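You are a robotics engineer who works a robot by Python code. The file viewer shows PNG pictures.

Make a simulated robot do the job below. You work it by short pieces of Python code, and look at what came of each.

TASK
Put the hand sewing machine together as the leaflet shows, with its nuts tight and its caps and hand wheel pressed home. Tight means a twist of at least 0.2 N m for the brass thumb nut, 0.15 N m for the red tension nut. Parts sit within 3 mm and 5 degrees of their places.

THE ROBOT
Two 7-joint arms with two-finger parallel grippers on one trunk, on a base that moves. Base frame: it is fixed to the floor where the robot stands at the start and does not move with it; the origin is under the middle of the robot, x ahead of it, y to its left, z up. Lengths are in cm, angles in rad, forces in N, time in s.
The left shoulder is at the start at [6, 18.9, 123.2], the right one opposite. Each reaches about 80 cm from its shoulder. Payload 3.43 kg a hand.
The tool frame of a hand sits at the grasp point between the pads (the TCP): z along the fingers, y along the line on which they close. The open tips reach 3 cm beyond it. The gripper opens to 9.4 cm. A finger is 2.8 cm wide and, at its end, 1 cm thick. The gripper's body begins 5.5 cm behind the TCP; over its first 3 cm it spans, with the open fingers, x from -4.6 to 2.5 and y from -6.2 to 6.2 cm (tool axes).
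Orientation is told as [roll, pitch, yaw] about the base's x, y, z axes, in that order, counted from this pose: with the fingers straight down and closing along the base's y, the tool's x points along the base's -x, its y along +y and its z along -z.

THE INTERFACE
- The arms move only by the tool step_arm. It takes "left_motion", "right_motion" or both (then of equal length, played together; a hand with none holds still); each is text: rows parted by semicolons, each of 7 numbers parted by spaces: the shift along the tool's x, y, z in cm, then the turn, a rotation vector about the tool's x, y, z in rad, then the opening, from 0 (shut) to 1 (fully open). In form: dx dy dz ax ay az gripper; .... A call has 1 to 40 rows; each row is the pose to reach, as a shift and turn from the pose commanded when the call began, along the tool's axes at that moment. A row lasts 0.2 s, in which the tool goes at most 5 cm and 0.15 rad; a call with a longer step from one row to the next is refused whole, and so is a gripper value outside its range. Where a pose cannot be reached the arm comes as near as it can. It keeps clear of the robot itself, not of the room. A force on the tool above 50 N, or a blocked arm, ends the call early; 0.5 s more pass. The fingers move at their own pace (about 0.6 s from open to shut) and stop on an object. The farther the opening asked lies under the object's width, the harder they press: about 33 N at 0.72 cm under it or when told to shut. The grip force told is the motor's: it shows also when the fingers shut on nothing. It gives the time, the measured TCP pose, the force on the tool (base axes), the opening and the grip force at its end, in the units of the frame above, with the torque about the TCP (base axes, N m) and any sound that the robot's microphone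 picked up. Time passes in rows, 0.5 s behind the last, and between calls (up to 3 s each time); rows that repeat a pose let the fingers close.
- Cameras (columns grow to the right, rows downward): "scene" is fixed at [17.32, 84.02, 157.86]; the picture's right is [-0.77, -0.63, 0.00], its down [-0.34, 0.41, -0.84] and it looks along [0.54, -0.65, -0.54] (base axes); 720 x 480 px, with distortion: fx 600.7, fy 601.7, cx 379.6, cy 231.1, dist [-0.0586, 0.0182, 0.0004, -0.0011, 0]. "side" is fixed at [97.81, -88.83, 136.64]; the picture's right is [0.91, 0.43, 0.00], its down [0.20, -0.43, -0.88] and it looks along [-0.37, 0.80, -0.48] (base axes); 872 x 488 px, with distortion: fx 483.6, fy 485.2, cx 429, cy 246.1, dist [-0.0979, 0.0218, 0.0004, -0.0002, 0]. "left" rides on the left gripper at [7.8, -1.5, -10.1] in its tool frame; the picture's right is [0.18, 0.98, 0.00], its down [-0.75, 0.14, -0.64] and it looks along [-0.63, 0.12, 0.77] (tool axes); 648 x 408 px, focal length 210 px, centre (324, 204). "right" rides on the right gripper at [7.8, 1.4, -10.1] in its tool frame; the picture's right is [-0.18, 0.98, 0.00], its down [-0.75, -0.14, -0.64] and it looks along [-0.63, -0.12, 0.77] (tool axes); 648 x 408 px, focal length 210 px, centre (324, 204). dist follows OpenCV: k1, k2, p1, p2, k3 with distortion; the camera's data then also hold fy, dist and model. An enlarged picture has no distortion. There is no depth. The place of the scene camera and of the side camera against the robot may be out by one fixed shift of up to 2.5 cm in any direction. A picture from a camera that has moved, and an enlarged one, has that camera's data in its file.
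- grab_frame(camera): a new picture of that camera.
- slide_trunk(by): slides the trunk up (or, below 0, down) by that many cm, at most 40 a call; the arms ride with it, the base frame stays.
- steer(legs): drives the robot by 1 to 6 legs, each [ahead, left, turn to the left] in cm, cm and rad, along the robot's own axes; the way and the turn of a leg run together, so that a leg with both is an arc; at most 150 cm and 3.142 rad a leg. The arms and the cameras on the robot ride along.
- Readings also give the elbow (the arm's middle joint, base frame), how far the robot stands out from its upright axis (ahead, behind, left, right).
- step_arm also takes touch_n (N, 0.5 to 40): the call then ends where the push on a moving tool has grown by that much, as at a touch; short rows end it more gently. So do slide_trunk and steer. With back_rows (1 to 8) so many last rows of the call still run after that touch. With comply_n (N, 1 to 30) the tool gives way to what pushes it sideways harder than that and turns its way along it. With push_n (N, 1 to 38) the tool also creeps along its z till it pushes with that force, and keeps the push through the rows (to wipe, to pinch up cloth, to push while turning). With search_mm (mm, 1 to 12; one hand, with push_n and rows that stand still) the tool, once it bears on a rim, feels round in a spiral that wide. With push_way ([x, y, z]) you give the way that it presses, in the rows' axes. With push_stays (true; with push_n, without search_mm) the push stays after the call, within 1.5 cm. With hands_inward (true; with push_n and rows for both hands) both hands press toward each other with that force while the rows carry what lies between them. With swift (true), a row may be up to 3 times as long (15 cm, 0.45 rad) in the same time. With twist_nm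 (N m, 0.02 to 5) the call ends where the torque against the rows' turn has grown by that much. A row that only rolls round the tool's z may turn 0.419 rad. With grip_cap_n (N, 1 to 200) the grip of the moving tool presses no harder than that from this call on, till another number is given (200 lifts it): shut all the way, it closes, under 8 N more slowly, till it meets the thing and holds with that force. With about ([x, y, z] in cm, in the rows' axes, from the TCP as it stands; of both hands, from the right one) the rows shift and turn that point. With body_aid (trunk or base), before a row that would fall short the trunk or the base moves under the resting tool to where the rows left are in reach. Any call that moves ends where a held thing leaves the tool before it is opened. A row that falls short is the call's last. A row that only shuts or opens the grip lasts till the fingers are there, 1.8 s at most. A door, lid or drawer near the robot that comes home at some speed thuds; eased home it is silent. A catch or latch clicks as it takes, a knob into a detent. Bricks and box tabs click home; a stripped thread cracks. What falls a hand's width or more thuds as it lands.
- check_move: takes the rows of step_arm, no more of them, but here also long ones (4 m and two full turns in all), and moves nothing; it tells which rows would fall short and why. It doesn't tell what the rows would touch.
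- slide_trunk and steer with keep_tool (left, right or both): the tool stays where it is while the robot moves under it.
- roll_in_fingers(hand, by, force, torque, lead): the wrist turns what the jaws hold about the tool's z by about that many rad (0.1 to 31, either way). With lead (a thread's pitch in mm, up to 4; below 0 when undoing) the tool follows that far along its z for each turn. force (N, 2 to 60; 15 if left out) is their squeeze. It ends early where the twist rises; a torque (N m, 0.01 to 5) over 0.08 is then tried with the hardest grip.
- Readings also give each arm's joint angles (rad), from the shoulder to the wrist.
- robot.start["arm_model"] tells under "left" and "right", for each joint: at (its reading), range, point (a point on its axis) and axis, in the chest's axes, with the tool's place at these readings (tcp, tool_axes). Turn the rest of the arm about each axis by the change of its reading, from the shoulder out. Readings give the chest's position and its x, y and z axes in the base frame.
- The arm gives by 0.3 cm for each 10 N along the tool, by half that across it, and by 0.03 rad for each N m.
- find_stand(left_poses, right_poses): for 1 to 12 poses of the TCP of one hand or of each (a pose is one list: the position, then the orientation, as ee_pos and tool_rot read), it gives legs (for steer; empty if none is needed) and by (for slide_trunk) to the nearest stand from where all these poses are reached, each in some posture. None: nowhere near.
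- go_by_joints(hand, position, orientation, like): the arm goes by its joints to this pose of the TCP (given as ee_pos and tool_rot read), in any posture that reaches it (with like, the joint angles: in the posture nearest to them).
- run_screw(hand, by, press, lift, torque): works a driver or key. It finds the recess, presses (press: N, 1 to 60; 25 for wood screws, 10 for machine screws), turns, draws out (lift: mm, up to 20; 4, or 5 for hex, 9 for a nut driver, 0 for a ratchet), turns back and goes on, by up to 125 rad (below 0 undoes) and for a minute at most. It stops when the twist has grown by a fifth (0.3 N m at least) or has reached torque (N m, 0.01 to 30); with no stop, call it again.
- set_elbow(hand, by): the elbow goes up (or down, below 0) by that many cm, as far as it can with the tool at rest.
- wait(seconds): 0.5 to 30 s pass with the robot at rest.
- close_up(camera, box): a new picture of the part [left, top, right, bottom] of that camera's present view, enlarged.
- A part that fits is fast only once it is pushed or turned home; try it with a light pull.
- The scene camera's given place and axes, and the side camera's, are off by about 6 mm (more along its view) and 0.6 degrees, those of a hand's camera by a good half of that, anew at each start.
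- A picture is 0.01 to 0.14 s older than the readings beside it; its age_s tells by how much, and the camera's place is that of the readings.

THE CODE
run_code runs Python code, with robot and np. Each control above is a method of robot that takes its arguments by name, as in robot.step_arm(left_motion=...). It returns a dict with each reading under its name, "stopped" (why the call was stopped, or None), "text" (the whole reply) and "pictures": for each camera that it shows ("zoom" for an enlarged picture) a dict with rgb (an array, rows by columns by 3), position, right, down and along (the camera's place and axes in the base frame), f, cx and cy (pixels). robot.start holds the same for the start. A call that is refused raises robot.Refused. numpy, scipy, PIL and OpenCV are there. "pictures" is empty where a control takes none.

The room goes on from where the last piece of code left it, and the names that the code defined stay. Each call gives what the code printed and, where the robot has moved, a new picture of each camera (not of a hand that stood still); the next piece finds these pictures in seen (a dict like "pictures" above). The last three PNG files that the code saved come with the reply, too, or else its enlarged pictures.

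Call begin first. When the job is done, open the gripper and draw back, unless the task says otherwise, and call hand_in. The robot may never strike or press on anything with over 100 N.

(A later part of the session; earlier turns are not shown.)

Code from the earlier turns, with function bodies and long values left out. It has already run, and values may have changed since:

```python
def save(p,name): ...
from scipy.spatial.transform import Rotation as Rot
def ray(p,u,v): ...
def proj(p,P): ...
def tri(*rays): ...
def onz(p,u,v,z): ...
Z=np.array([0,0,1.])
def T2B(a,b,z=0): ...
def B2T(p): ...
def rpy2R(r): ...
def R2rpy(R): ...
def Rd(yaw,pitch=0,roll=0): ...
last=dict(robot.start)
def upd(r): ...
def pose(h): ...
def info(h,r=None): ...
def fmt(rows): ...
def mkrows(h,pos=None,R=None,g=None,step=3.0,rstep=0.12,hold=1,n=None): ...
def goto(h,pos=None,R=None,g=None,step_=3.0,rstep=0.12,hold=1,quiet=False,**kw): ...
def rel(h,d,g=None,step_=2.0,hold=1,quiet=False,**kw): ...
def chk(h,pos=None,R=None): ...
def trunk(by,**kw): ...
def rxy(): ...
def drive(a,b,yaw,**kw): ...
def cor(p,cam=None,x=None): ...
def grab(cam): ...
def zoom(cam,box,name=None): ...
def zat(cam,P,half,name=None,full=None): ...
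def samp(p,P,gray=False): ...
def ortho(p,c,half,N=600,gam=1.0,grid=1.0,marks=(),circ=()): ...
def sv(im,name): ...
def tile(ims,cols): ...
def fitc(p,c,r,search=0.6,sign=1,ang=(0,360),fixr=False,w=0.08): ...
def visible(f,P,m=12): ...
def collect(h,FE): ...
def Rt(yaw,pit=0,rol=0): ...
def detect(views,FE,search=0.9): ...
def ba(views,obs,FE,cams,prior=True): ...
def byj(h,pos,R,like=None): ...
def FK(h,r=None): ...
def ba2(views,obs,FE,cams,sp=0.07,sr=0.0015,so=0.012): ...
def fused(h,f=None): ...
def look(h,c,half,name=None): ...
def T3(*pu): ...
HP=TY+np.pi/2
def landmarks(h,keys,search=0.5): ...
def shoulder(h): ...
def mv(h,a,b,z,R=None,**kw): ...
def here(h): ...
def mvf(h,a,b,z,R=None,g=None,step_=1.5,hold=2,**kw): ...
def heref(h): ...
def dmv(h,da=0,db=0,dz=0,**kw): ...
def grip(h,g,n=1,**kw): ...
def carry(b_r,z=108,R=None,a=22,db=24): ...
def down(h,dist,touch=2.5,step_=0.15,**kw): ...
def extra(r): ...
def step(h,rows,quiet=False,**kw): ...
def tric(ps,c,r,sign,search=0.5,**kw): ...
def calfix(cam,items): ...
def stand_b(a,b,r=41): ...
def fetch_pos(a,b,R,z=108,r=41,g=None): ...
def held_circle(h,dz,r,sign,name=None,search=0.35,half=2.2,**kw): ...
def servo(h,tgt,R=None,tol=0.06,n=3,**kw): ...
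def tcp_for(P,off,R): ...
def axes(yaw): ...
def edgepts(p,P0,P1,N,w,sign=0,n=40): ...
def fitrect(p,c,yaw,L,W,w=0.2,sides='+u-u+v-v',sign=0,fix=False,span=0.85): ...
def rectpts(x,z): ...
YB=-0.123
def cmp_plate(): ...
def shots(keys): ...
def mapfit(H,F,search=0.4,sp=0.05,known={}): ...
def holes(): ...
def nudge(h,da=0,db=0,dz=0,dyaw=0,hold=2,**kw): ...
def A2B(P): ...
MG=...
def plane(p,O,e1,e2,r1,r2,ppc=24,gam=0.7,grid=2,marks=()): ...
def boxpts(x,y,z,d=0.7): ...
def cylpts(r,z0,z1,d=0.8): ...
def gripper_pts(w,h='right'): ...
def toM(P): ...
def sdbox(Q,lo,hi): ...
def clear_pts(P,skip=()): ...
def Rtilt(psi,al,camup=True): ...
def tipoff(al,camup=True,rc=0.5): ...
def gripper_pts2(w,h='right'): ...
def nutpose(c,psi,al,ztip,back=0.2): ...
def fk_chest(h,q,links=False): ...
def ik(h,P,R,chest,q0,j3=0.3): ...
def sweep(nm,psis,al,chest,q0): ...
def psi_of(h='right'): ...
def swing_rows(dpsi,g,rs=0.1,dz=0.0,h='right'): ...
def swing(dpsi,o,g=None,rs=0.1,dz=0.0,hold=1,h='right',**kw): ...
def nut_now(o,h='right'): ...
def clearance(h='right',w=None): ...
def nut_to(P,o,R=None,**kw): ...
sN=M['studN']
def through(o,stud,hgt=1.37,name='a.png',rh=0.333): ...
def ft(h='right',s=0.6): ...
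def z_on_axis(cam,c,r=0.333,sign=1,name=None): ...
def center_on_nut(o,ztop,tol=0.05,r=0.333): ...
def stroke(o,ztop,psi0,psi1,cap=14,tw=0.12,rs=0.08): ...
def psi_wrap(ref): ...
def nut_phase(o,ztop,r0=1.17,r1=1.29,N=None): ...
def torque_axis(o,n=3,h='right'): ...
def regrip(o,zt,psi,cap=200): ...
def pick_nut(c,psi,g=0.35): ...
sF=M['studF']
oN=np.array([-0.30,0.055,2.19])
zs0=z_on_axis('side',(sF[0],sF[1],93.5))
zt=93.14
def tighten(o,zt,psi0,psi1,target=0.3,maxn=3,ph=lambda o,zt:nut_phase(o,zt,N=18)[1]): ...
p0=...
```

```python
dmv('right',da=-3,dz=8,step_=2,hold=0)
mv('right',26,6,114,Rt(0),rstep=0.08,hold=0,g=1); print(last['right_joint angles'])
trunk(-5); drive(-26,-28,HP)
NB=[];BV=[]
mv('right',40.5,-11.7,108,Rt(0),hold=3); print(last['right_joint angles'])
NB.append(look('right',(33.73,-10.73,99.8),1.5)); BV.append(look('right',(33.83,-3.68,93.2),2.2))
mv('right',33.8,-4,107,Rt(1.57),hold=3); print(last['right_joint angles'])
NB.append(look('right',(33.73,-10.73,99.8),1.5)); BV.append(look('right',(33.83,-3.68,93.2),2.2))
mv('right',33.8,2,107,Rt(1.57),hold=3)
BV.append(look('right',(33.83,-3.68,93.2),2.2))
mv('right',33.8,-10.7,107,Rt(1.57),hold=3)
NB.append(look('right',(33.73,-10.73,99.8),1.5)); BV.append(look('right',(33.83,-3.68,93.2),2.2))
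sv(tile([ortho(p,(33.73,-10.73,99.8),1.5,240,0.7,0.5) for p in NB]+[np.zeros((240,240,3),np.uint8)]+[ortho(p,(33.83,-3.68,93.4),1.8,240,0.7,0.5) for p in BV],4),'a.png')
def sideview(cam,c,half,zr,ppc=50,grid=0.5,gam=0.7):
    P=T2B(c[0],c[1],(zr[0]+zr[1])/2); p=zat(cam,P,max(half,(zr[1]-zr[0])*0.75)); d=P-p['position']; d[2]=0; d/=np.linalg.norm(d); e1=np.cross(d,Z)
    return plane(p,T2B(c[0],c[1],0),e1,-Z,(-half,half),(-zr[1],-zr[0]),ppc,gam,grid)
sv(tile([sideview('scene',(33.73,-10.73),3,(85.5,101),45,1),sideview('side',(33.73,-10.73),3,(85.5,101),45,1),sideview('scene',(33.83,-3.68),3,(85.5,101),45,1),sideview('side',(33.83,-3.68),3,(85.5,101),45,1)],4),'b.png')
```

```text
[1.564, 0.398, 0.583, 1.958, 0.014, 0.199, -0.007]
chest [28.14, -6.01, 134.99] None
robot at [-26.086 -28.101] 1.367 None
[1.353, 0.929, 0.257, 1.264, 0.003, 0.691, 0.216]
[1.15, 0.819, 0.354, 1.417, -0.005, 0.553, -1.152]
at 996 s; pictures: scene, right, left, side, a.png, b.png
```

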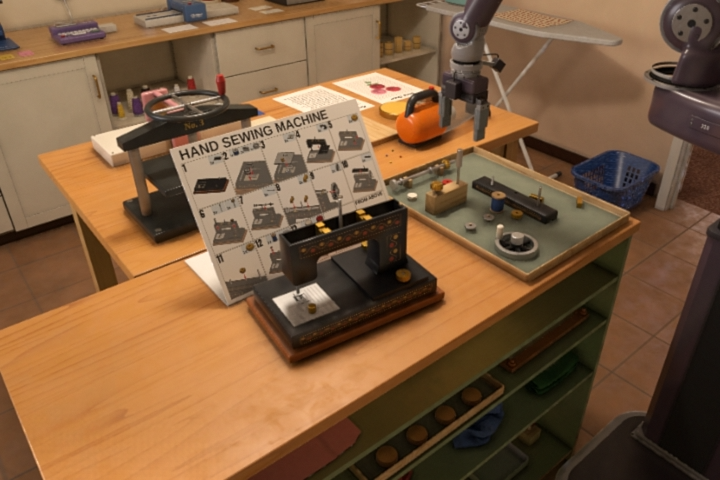

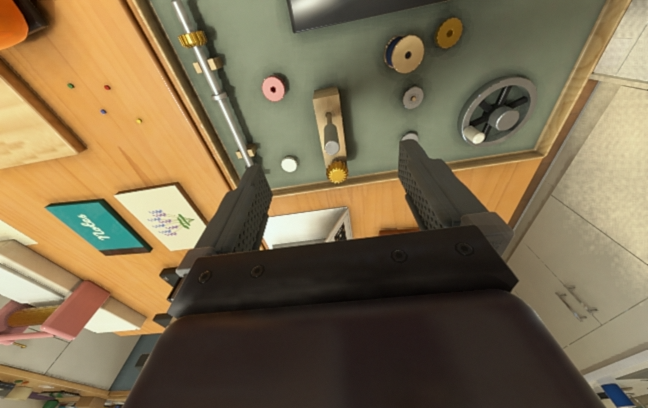

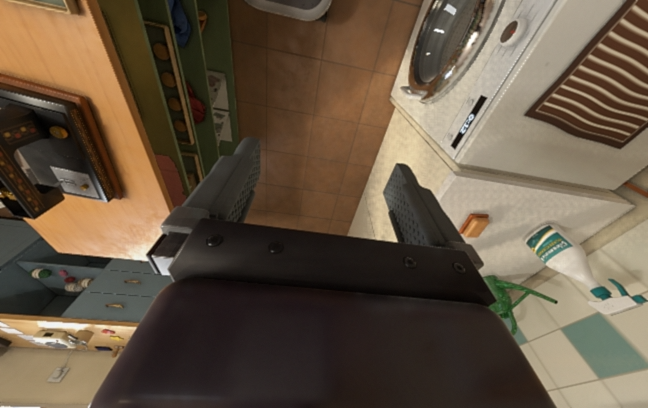

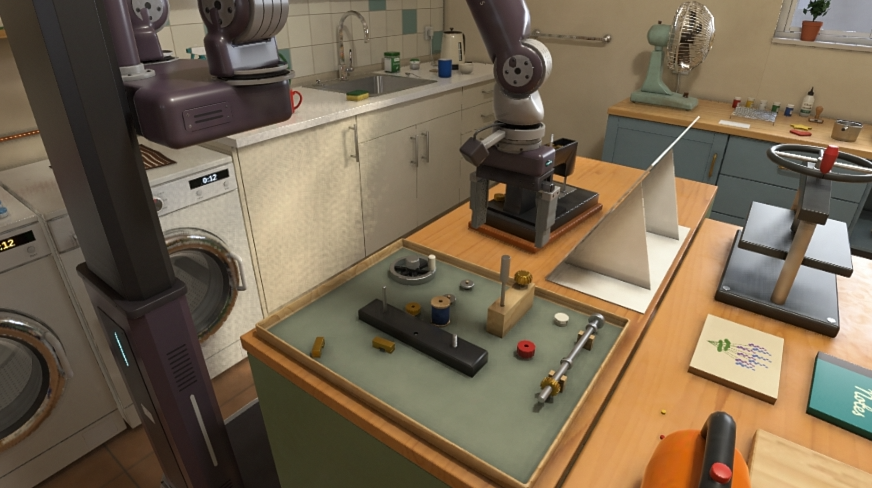

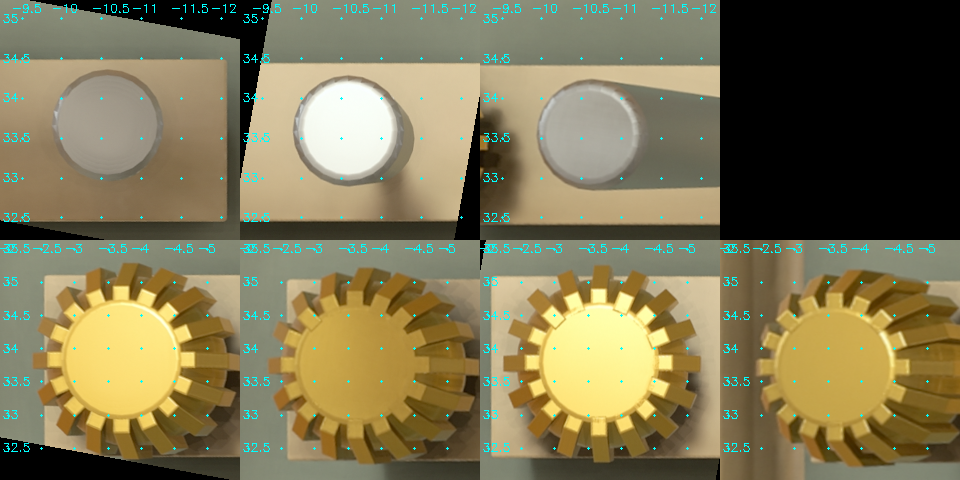

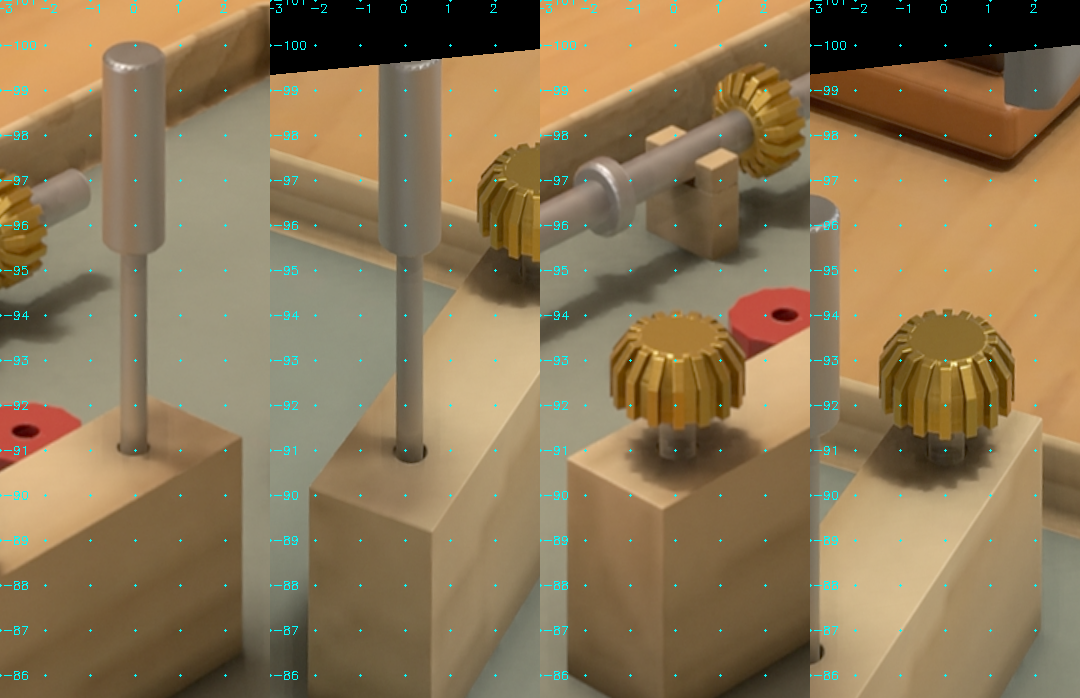

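```python
cN=tric(NB,(33.66,-10.6,99.8),0.58,0,0.25); cB=tric(BV,(33.8,-3.72,93.45),0.8,0,0.25)
R=Rt(YB+np.pi/2)
mv('right',cN[0],cN[1],105,R,g=0.32,hold=1)
servo('right',tcp_for((cN[0],cN[1],cN[2]+1.4),(0,0.05,0),R),R,touch_n=3)
grip('right',0.0,grip_cap_n=200); zg=heref('right')[2]; print(zg)
dmv('right',dz=6,step_=0.6,hold=2,touch_n=6); info('right')
t=heref('right'); print(t)
sv(tile([sideview('scene',t,2,(91,107),45,1),sideview('side',t,2,(91,107),45,1)],2),'b.png')
p=look('right',(t[0],t[1],96),4,'a.png')
```

```text
[ 33.619 -10.558  99.785] res [0.093 0.029 0.072] r [np.float64(0.655), np.float64(0.657), np.float64(0.641)] score [np.float64(0.54), np.float64(0.95), np.float64(0.68)]
[33.725 -3.675 93.109] res [0.139 0.136 0.096 0.134] r [np.float64(0.858), np.float64(0.823), np.float64(0.859), np.float64(0.873)] score [np.float64(0.4), np.float64(0.3), np.float64(0.49), np.float64(0.36)]
servo [ 33.659 -10.578 101.243] err [-0.01  -0.013  0.058]
right pos [81.6, -27.25, 101.25] rpy [-0.003, -0.001, 1.243] F [1.4, -0.5, 0.5] M [-0.05, -0.06, 0.0] w 1.27 gf 33.1 stop: None
101.24974054805145
right pos [81.6, -27.22, 107.14] rpy [0.001, -0.001, 1.243] F [0.2, -0.4, 0.2] M [0.01, 0.01, 0.04] w 1.27 gf 33.3 stop: None
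[ 33.515 -10.573 107.197]
at 1004 s; pictures: scene, right, side, b.png, a.png
```

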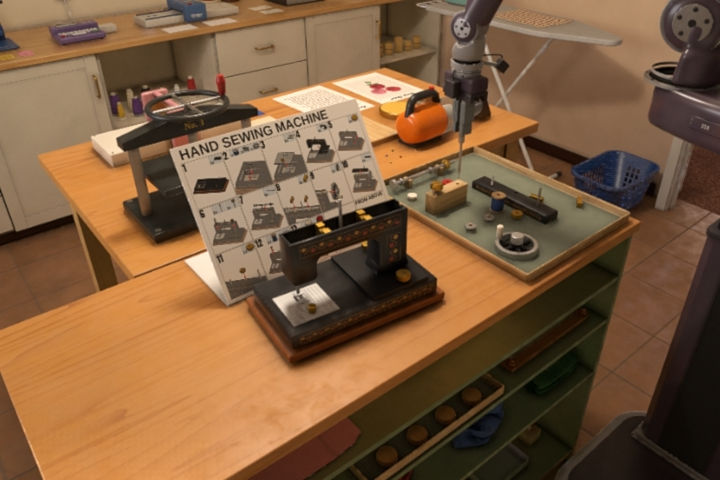

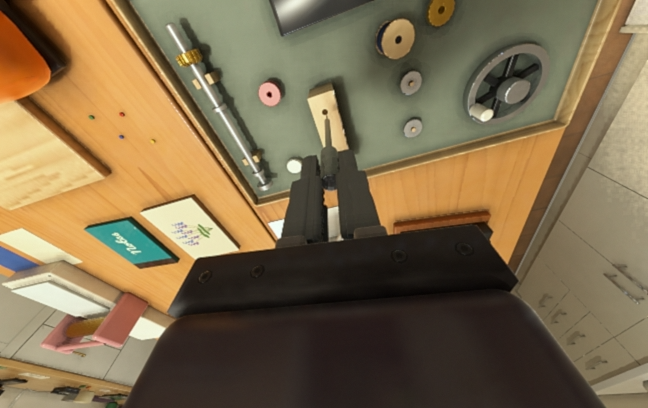

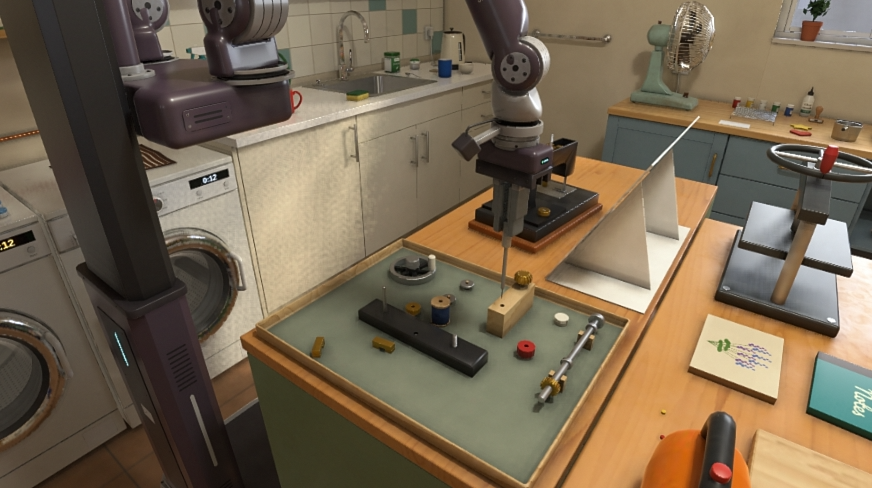

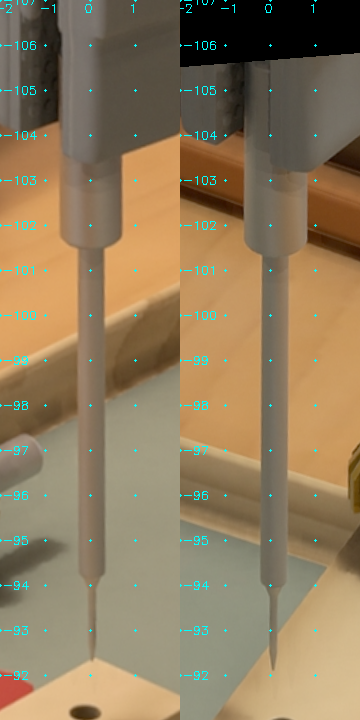

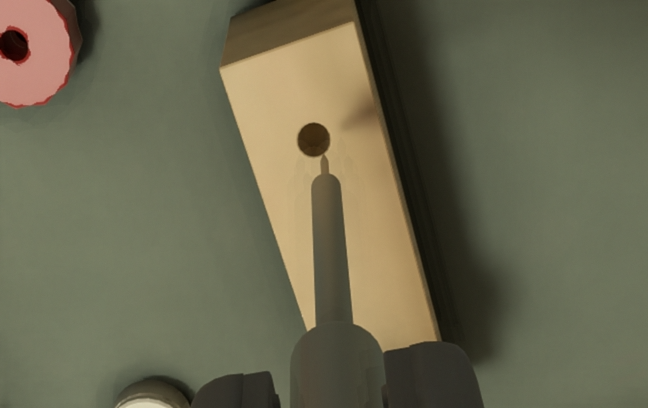

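```python
tp,Rh=p['pose']; oT=Rh.T@(onz(p,324,153,92.3)-tp); oR=Rh.T@(onz(p,326,188,94.2)-tp); print(oT,oR)
trunk(6); dmv('right',dz=8,hold=0); print(here('right'))
R=Rt(YB+np.pi/2)
s=shoulder('right'); mv('right',10,s[1]+30,121,R,hold=0); print(last['right_joint angles'])
drive(-26,7,HP)
nd=MG['ndl']
tg=tcp_for((nd[0],nd[1],106),oT,R); mv('right',*tg,R,step_=2,hold=3); print(last['right_joint angles'])
def tip_vs_hole(o,hole,r,name='a.png'):
    p=look('right',(hole[0],hole[1]+0.3,hole[2]),1.8); tp,Rh=p['pose']; f=fitc(p,hole,r,0.35,1); tip=B2T(tp+Rh@o)
    print('hole',f,'tip',tip,'diff',f[:2]-tip[:2]); sv(ortho(p,hole,1.6,400,0.6,0.5,circ=[f[:3]],marks=[tip]),name); return f[:2]-tip[:2]
d=tip_vs_hole(oT,nd,0.337)
```

```text
[ 0.211 -0.035 14.897] [ 0.129 -0.026 12.997]
chest [19.85, -32.42, 140.94] None
[ 33.509 -10.442 121.3  ]
[0.506, 0.367, 0.445, 1.883, -0.01, 0.449, -0.382]
robot at [-25.971   7.8  ] 1.365 None
[0.778, 0.501, 0.375, 1.689, -0.009, 0.574, -0.656]
hole [21.26  41.643  0.339  0.     1.   ] tip [ 21.082  41.324 106.123] diff [0.178 0.319]
at 1015 s; pictures: scene, right, left, side, a.png
```

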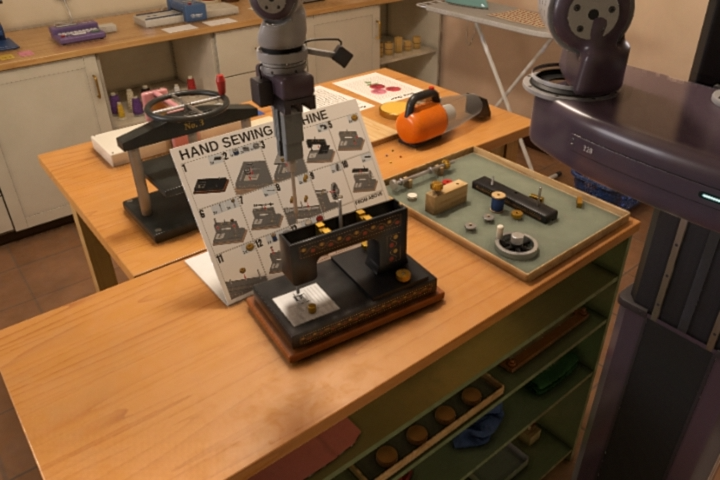

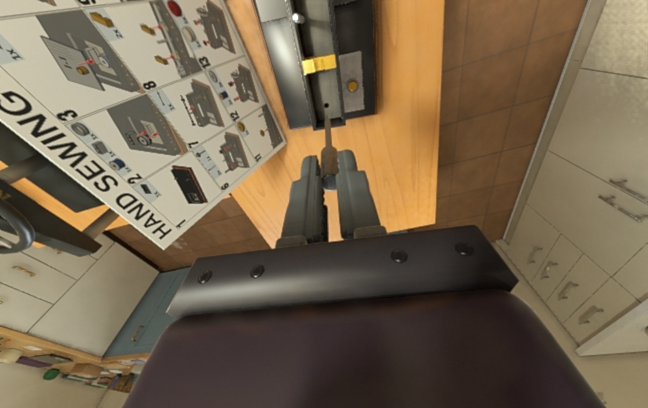

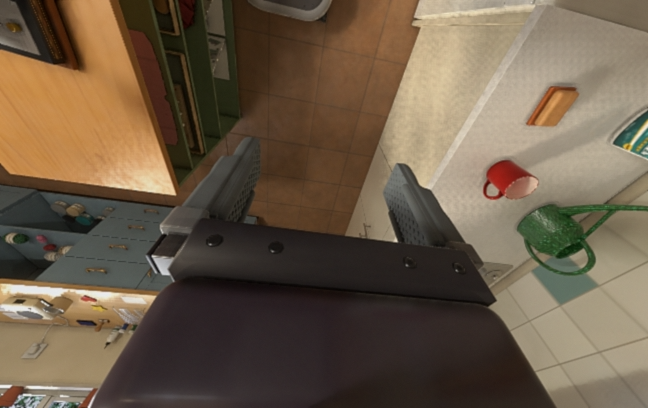

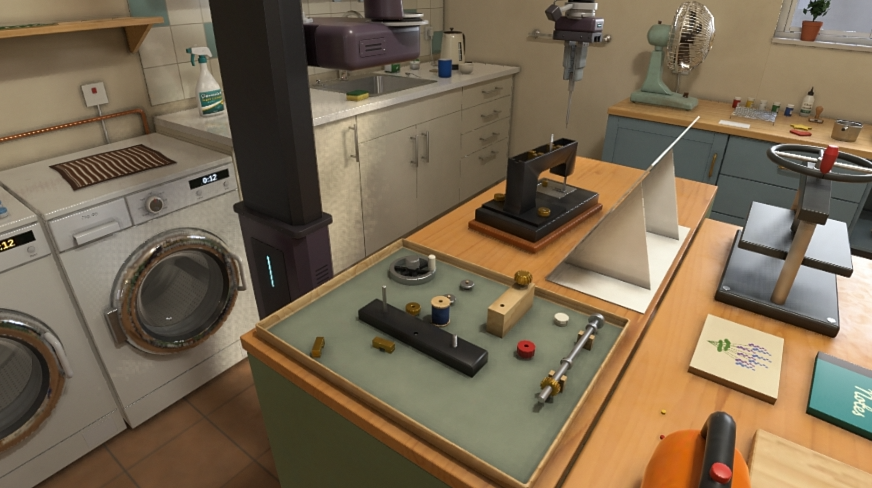

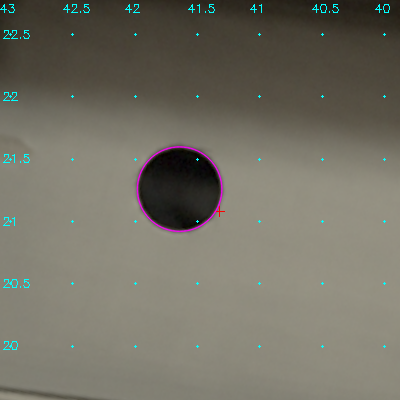

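```python
def align(R,axis_tool,to):
    a=R@(np.array(axis_tool)/np.linalg.norm(axis_tool)); v=np.cross(a,to); s=np.linalg.norm(v)
    return (Rot.from_rotvec(v/s*np.arcsin(s)).as_matrix() if s>1e-9 else np.eye(3))@R
R=align(Rt(YB+np.pi/2),(0.016,-0.006,1),-Z)
ndc=np.array([21.24,41.6,101.16])
servo('right',tcp_for((ndc[0],ndc[1],101.9),oT,R),R,touch_n=2)
d=tip_vs_hole(oT,ndc,0.337,'b.png')
dmv('right',d[0],d[1],0,hold=1)
down('right',2.0,2.0,0.15)
p=look('right',ndc+[0,0.2,0],1.5); tp,Rh=p['pose']; print(B2T(tp+Rh@oR)); sv(ortho(p,ndc,1.2,480,0.6,0.2,marks=[B2T(tp+Rh@oR)]),'a.png')
```

```text
servo [ 21.264  41.56  116.775] err [-0.026 -0.006 -0.023]
hole [21.217 41.568  0.339  0.     1.   ] tip [ 21.218  41.624 101.877] diff [-0.001 -0.056]
at [ 21.273  41.516 114.88 ] F [0.2, -0.3, -0.7] free
[ 21.234  41.626 101.883]
at 1022 s; pictures: scene, right, side, b.png, a.png
```

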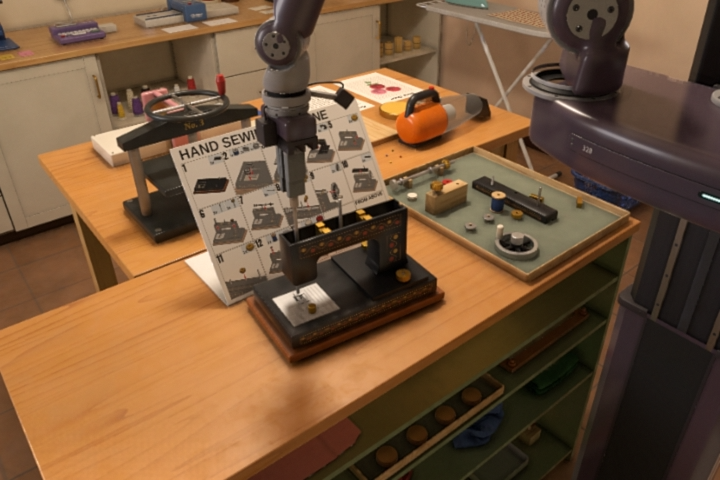

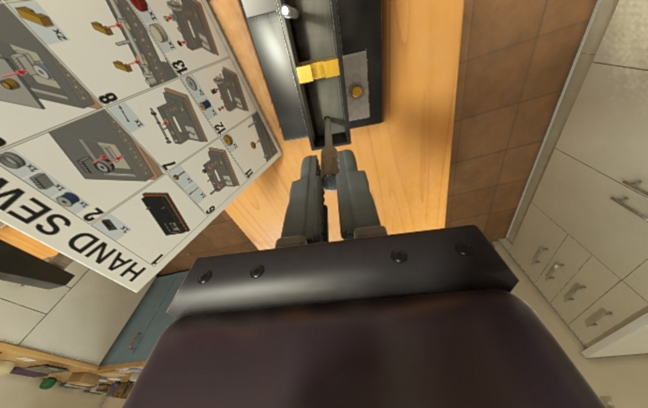

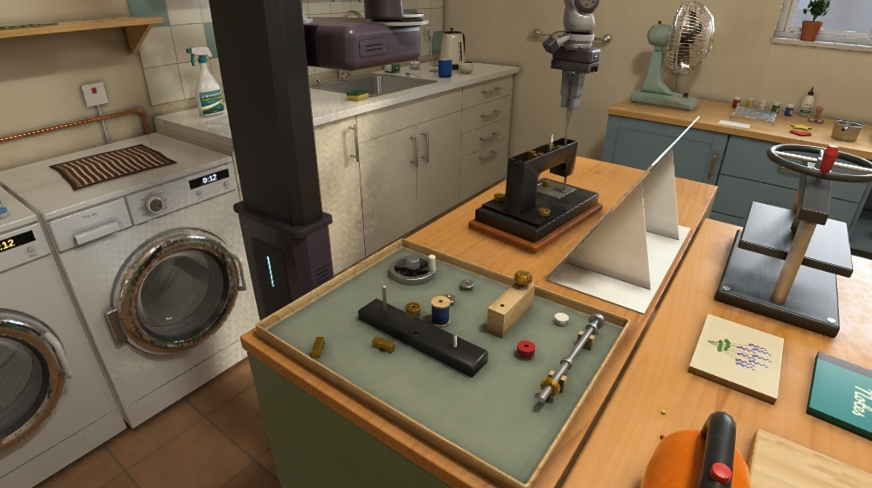

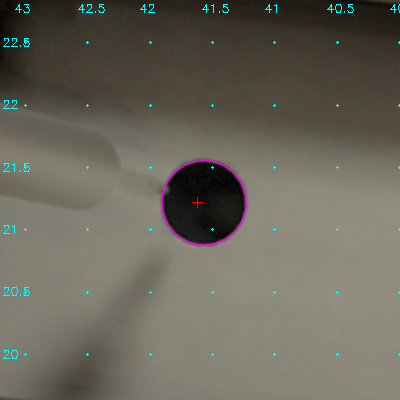

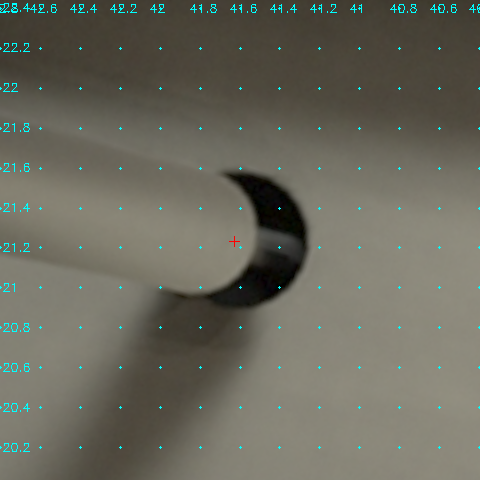

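```python
r=down('right',1.6,2.5,0.08)
if not r['stopped']:
    r=down('right',heref('right')[2]-107.45,3.5,0.2)
info('right')
a=zat('scene',T2B(21.2,41.6,99),10,'a.png')
```

```text
at [ 21.281  41.579 113.156] F [-0.6, -0.3, -0.7] free
at [ 21.332  41.538 107.531] F [0.4, 0.3, -0.4] free
right pos [79.95, 26.35, 107.57] rpy [0.014, -0.022, 1.241] F [0.4, 0.3, -0.4] M [0.05, -0.03, -0.02] w 1.27 gf 33.1 stop: None
at 1033 s; pictures: scene, right, side, a.png
```

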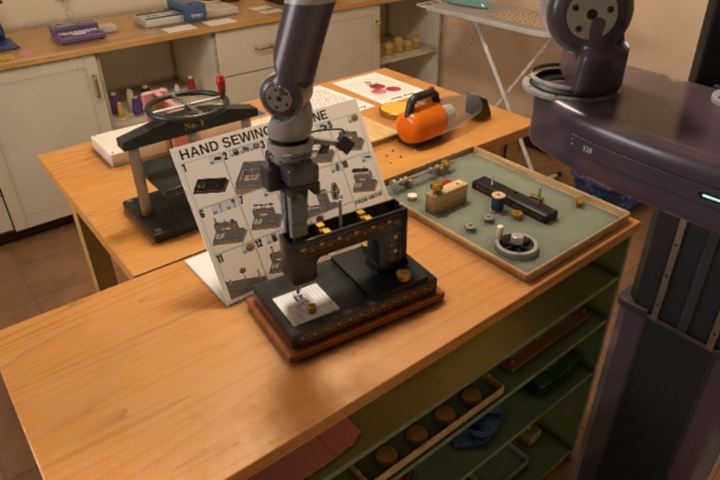

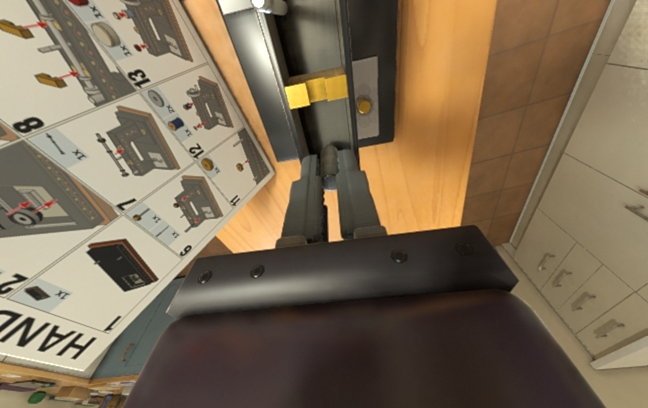

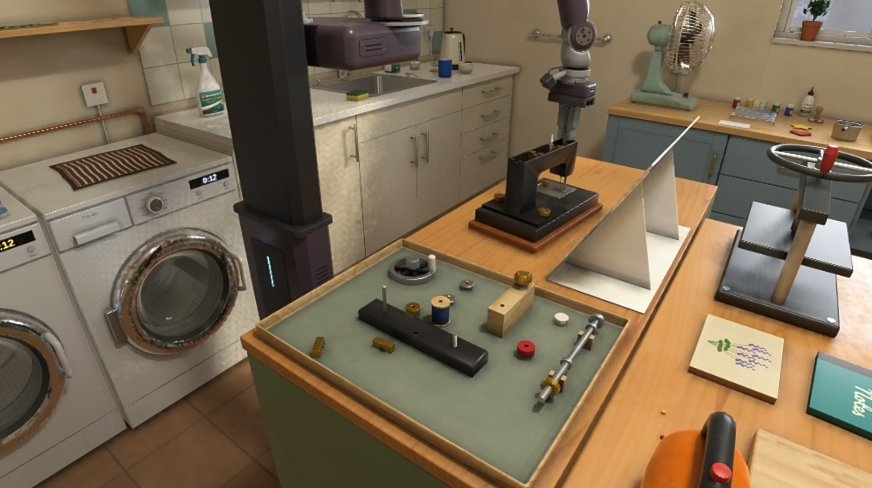

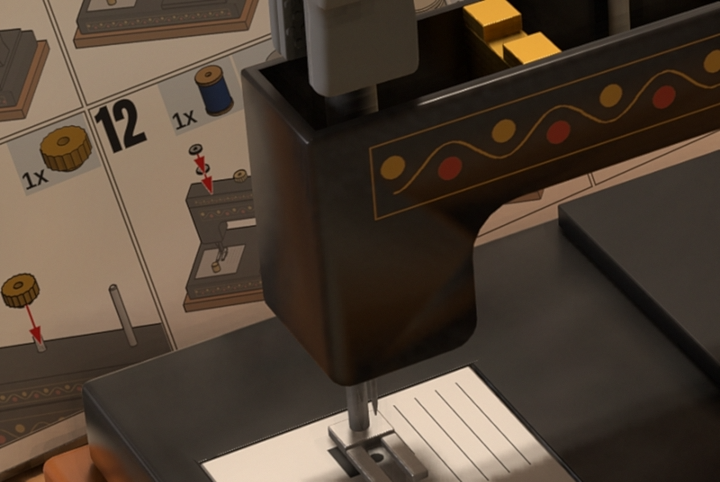

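```python
r=down('right',1.1,2.5,0.08)
dmv('right',dz=0.1,hold=0)
grip('right',0.22,1,quiet=True); dmv('right',dz=3,step_=1); grip('right',0.6,1,quiet=True)
mv('right',21,40,113,Rt(YB+np.pi/2),hold=3); Q=[look('right',(21.2,41.6,105.1),2.5,'b.png')]
mv('right',22,41,113,Rt(YB),hold=3); Q.append(look('right',(21.2,41.6,105.1),2.5))
tric(Q,(21.2,41.6,105.15),0.62,0,0.3)
a=zat('scene',T2B(21.2,41.6,99),10,'a.png')
```

```text
stop: stopped in row 6 (right hand): the force on the tool changed by as much as was asked; the 
at [ 21.327  41.483 107.137] F [0.5, 1.3, -1.4] touched
[ 21.269  41.667 104.896] res [0.034 0.034] r [np.float64(0.7), np.float64(0.627)] score [np.float64(0.7), np.float64(0.96)]
at 1042 s; pictures: scene, right, side, b.png, a.png
```

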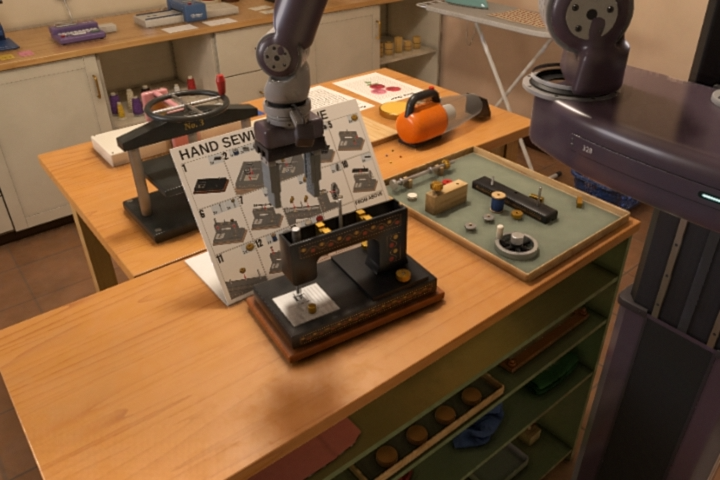

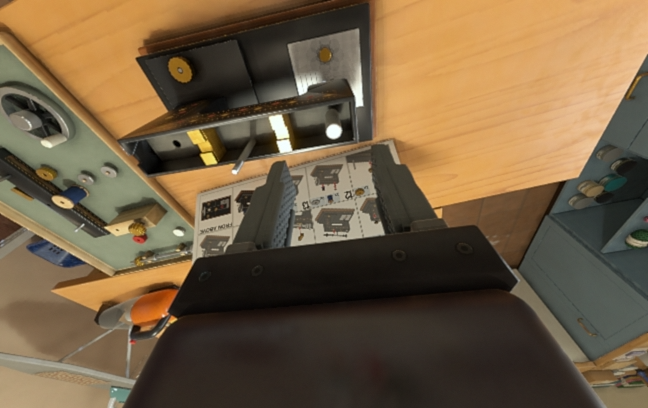

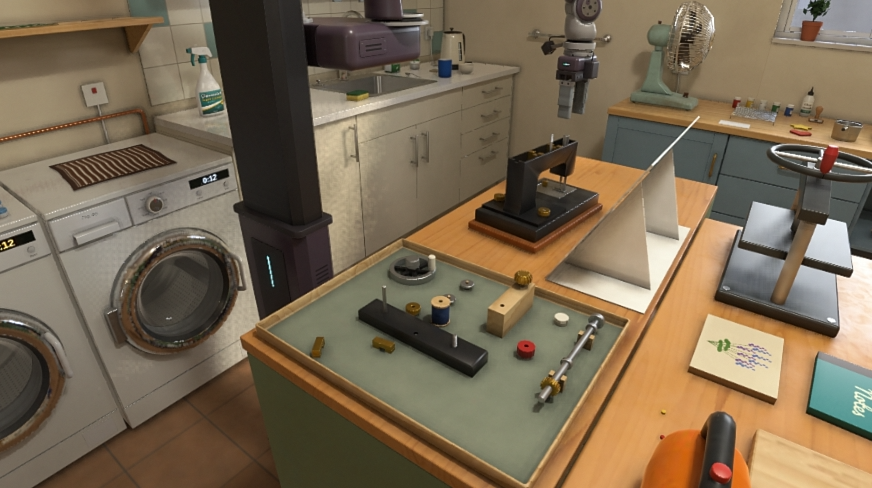

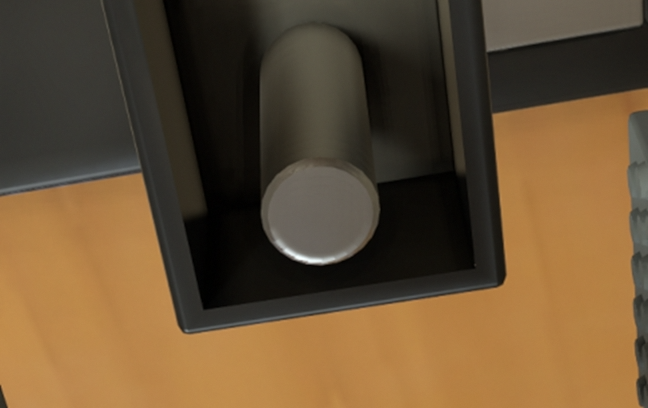

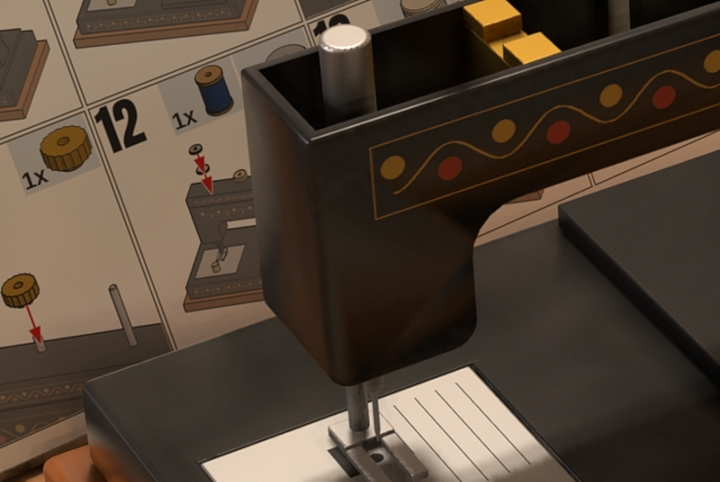

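```python
R=Rt(YB)
mv('right',12,36,116,R,hold=0); drive(-26,-28,HP); trunk(-8)
mv('right',30,0,106,R,hold=0); mv('right',40.5,-4.7,101,R,hold=3,g=0.7); print(last['right_joint angles'])
p=look('right',(33.8,-3.7,93),2.2); f=fitc(p,(33.8,-3.72,93.45),0.85,0.25,0); print(f)
im1=ortho(p,(33.8,-3.7,93.45),2,400,0.7,0.5,circ=[f[:3]])
mv('right',33.8,-3.72,99.5,R,g=0.42,hold=1)
servo('right',tcp_for((f[0],f[1],95.0),(0,0.05,0),R),R,touch_n=3)
p=look('right',(33.8,-3.7,93),2.6,'b.png'); sv(im1,'a.png')
```

```text
robot at [-26.005 -28.758] 1.362 None
chest [19.58, -33.51, 133.03] None
[1.194, 1.101, 0.264, 1.059, -0.003, 0.714, 0.489]
[33.783 -3.649  0.858  0.018  0.289]
servo [33.762 -3.672 95.021] err [-0.015  0.026  0.021]
at 1055 s; pictures: scene, right, left, side, b.png, a.png
```

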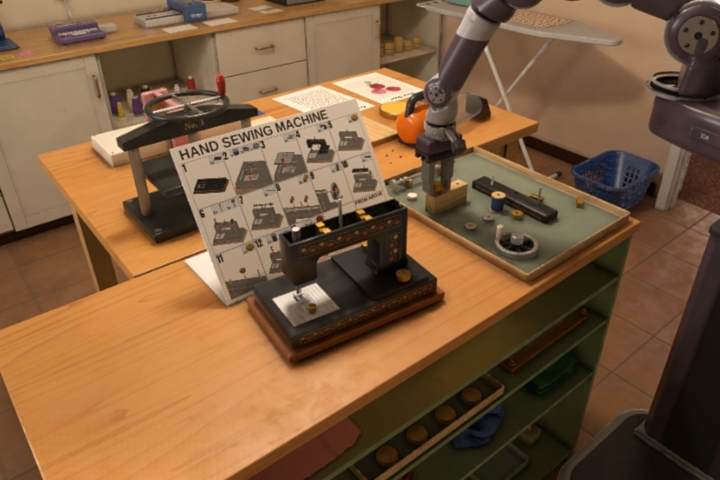

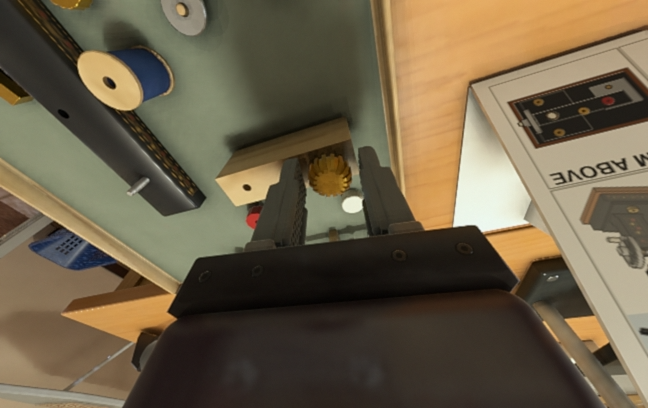

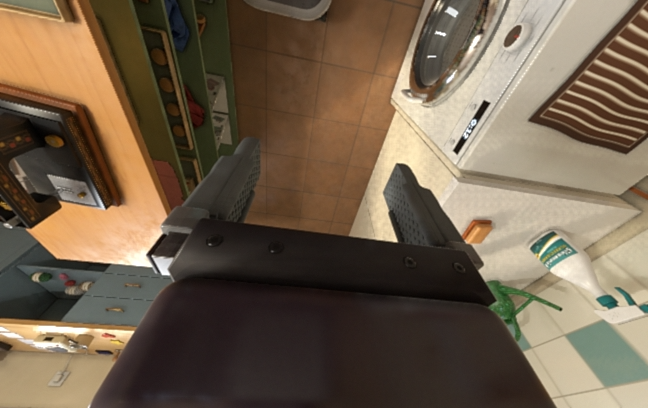

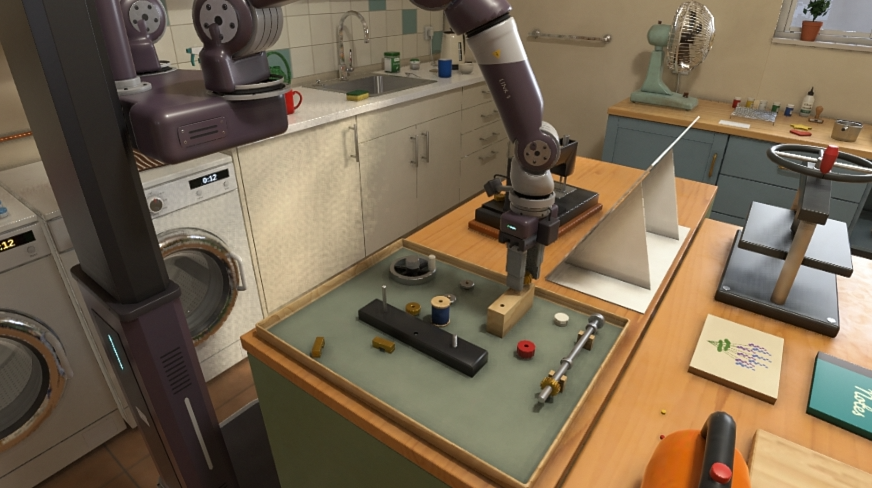

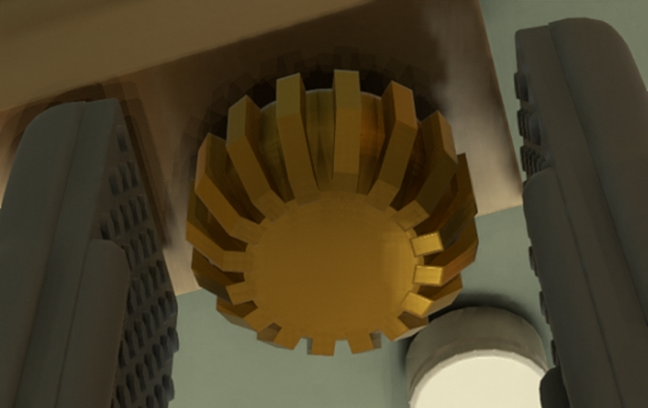

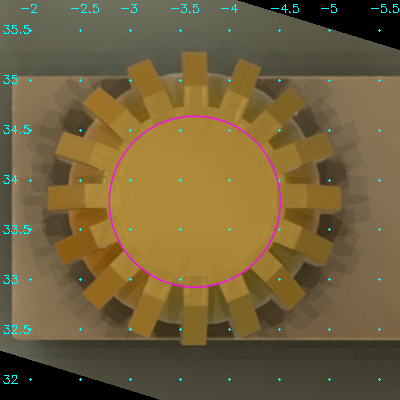

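```python
grip('right',0.0,grip_cap_n=200); zg=heref('right')[2]; print(zg)
dmv('right',dz=7,step_=0.6,hold=2,touch_n=6); info('right')
t=heref('right'); print(t)
sv(tile([sideview('scene',t,2.5,(91,102),50,1),sideview('side',t,2.5,(91,102),50,1)],2),'b.png')
p=look('right',(t[0],t[1],96),4,'a.png')
```

```text
right pos [83.11, -20.55, 95.04] rpy [0.001, -0.002, -0.321] F [0.2, -0.2, 0.9] M [0.03, 0.01, 0.06] w 2.86 gf 32.9 stop: None
95.06694241584216
right pos [83.28, -20.34, 101.88] rpy [-0.002, -0.002, -0.323] F [0.4, -1.0, -1.2] M [0.01, 0.05, -0.02] w 2.86 gf 32.8 stop: None
[ 33.827  -3.45  101.863]
at 1059 s; pictures: scene, right, side, b.png, a.png
```

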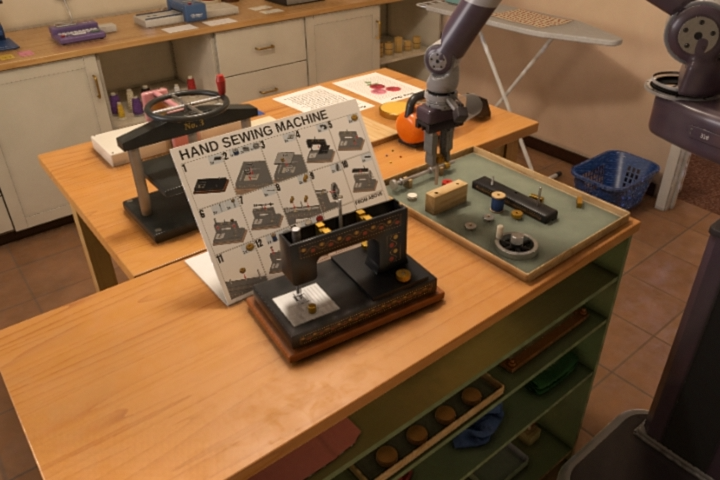

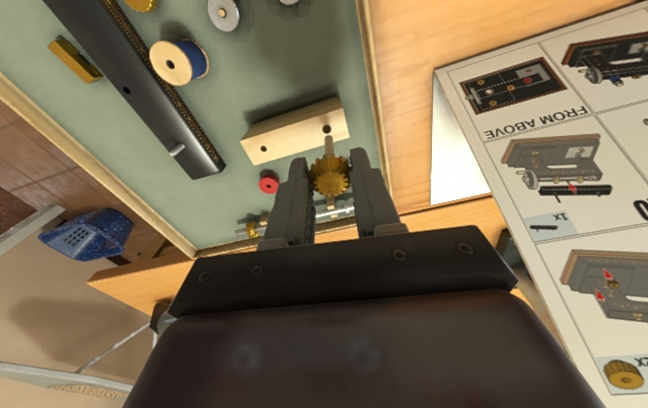

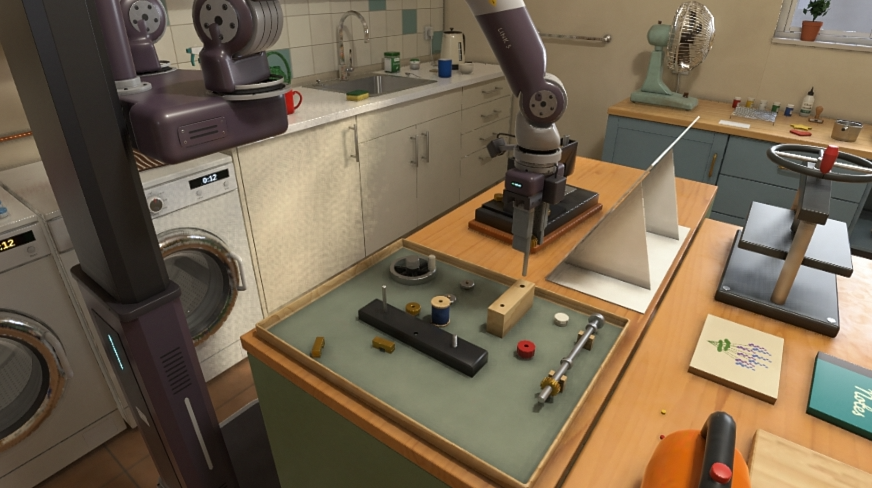

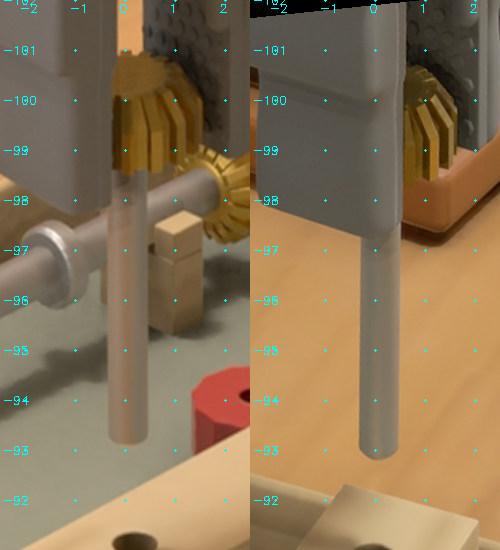

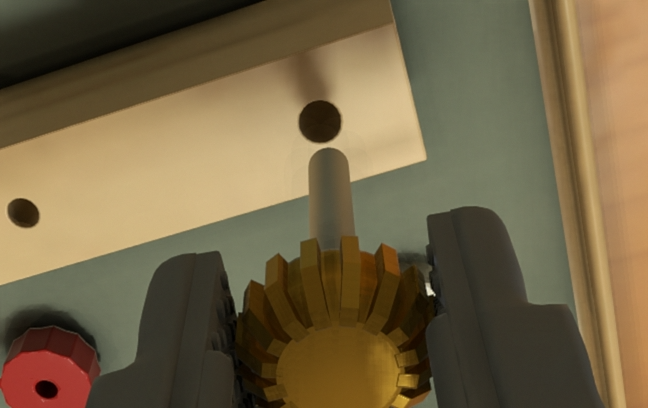

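```python
tp,Rh=p['pose']; oT=Rh.T@(onz(p,328.5,168.5,tp[2]-8.7)-tp); print(oT)
f=fitc(p,B2T(tp+Rh@oT),0.39,0.15,0,ang=(100,260),fixr=True); oT=Rh.T@(T2B(f[0],f[1],tp[2]-8.7)-tp); print(f,oT)
R=Rt(YB); dmv('right',dz=13,hold=0); trunk(3)
s=shoulder('right'); mv('right',19,s[1]+26,118,R,hold=0)
drive(-26,-10,HP)
bv=np.array([19.08,24.38,101.15])
tg=tcp_for((bv[0],bv[1],106),oT,R); mv('right',tg[0],tg[1],117,R,hold=0); mv('right',*tg,R,step_=2,hold=3); print(last['right_joint angles'])
servo('right',tcp_for((bv[0],bv[1],103.6),oT,R),R,touch_n=2)
d=tip_vs_hole(oT,bv,0.44)
```

```text
[-0.029  0.031  8.7  ]
[33.831 -3.439  0.39   0.     0.952] [0.015 0.03  8.7  ]
chest [19.68, -33.5, 135.71] None
robot at [-26.058  -9.978] 1.364 None
[0.731, 0.468, 0.447, 1.693, 0.002, 0.532, 0.951]
servo [ 19.057  24.324 112.303] err [-0.034 -0.025  0.003]
hole [18.95  24.358  0.439  0.     1.   ] tip [ 19.047  24.363 103.603] diff [-0.097 -0.005]
at 1070 s; pictures: scene, right, left, side, a.png
```

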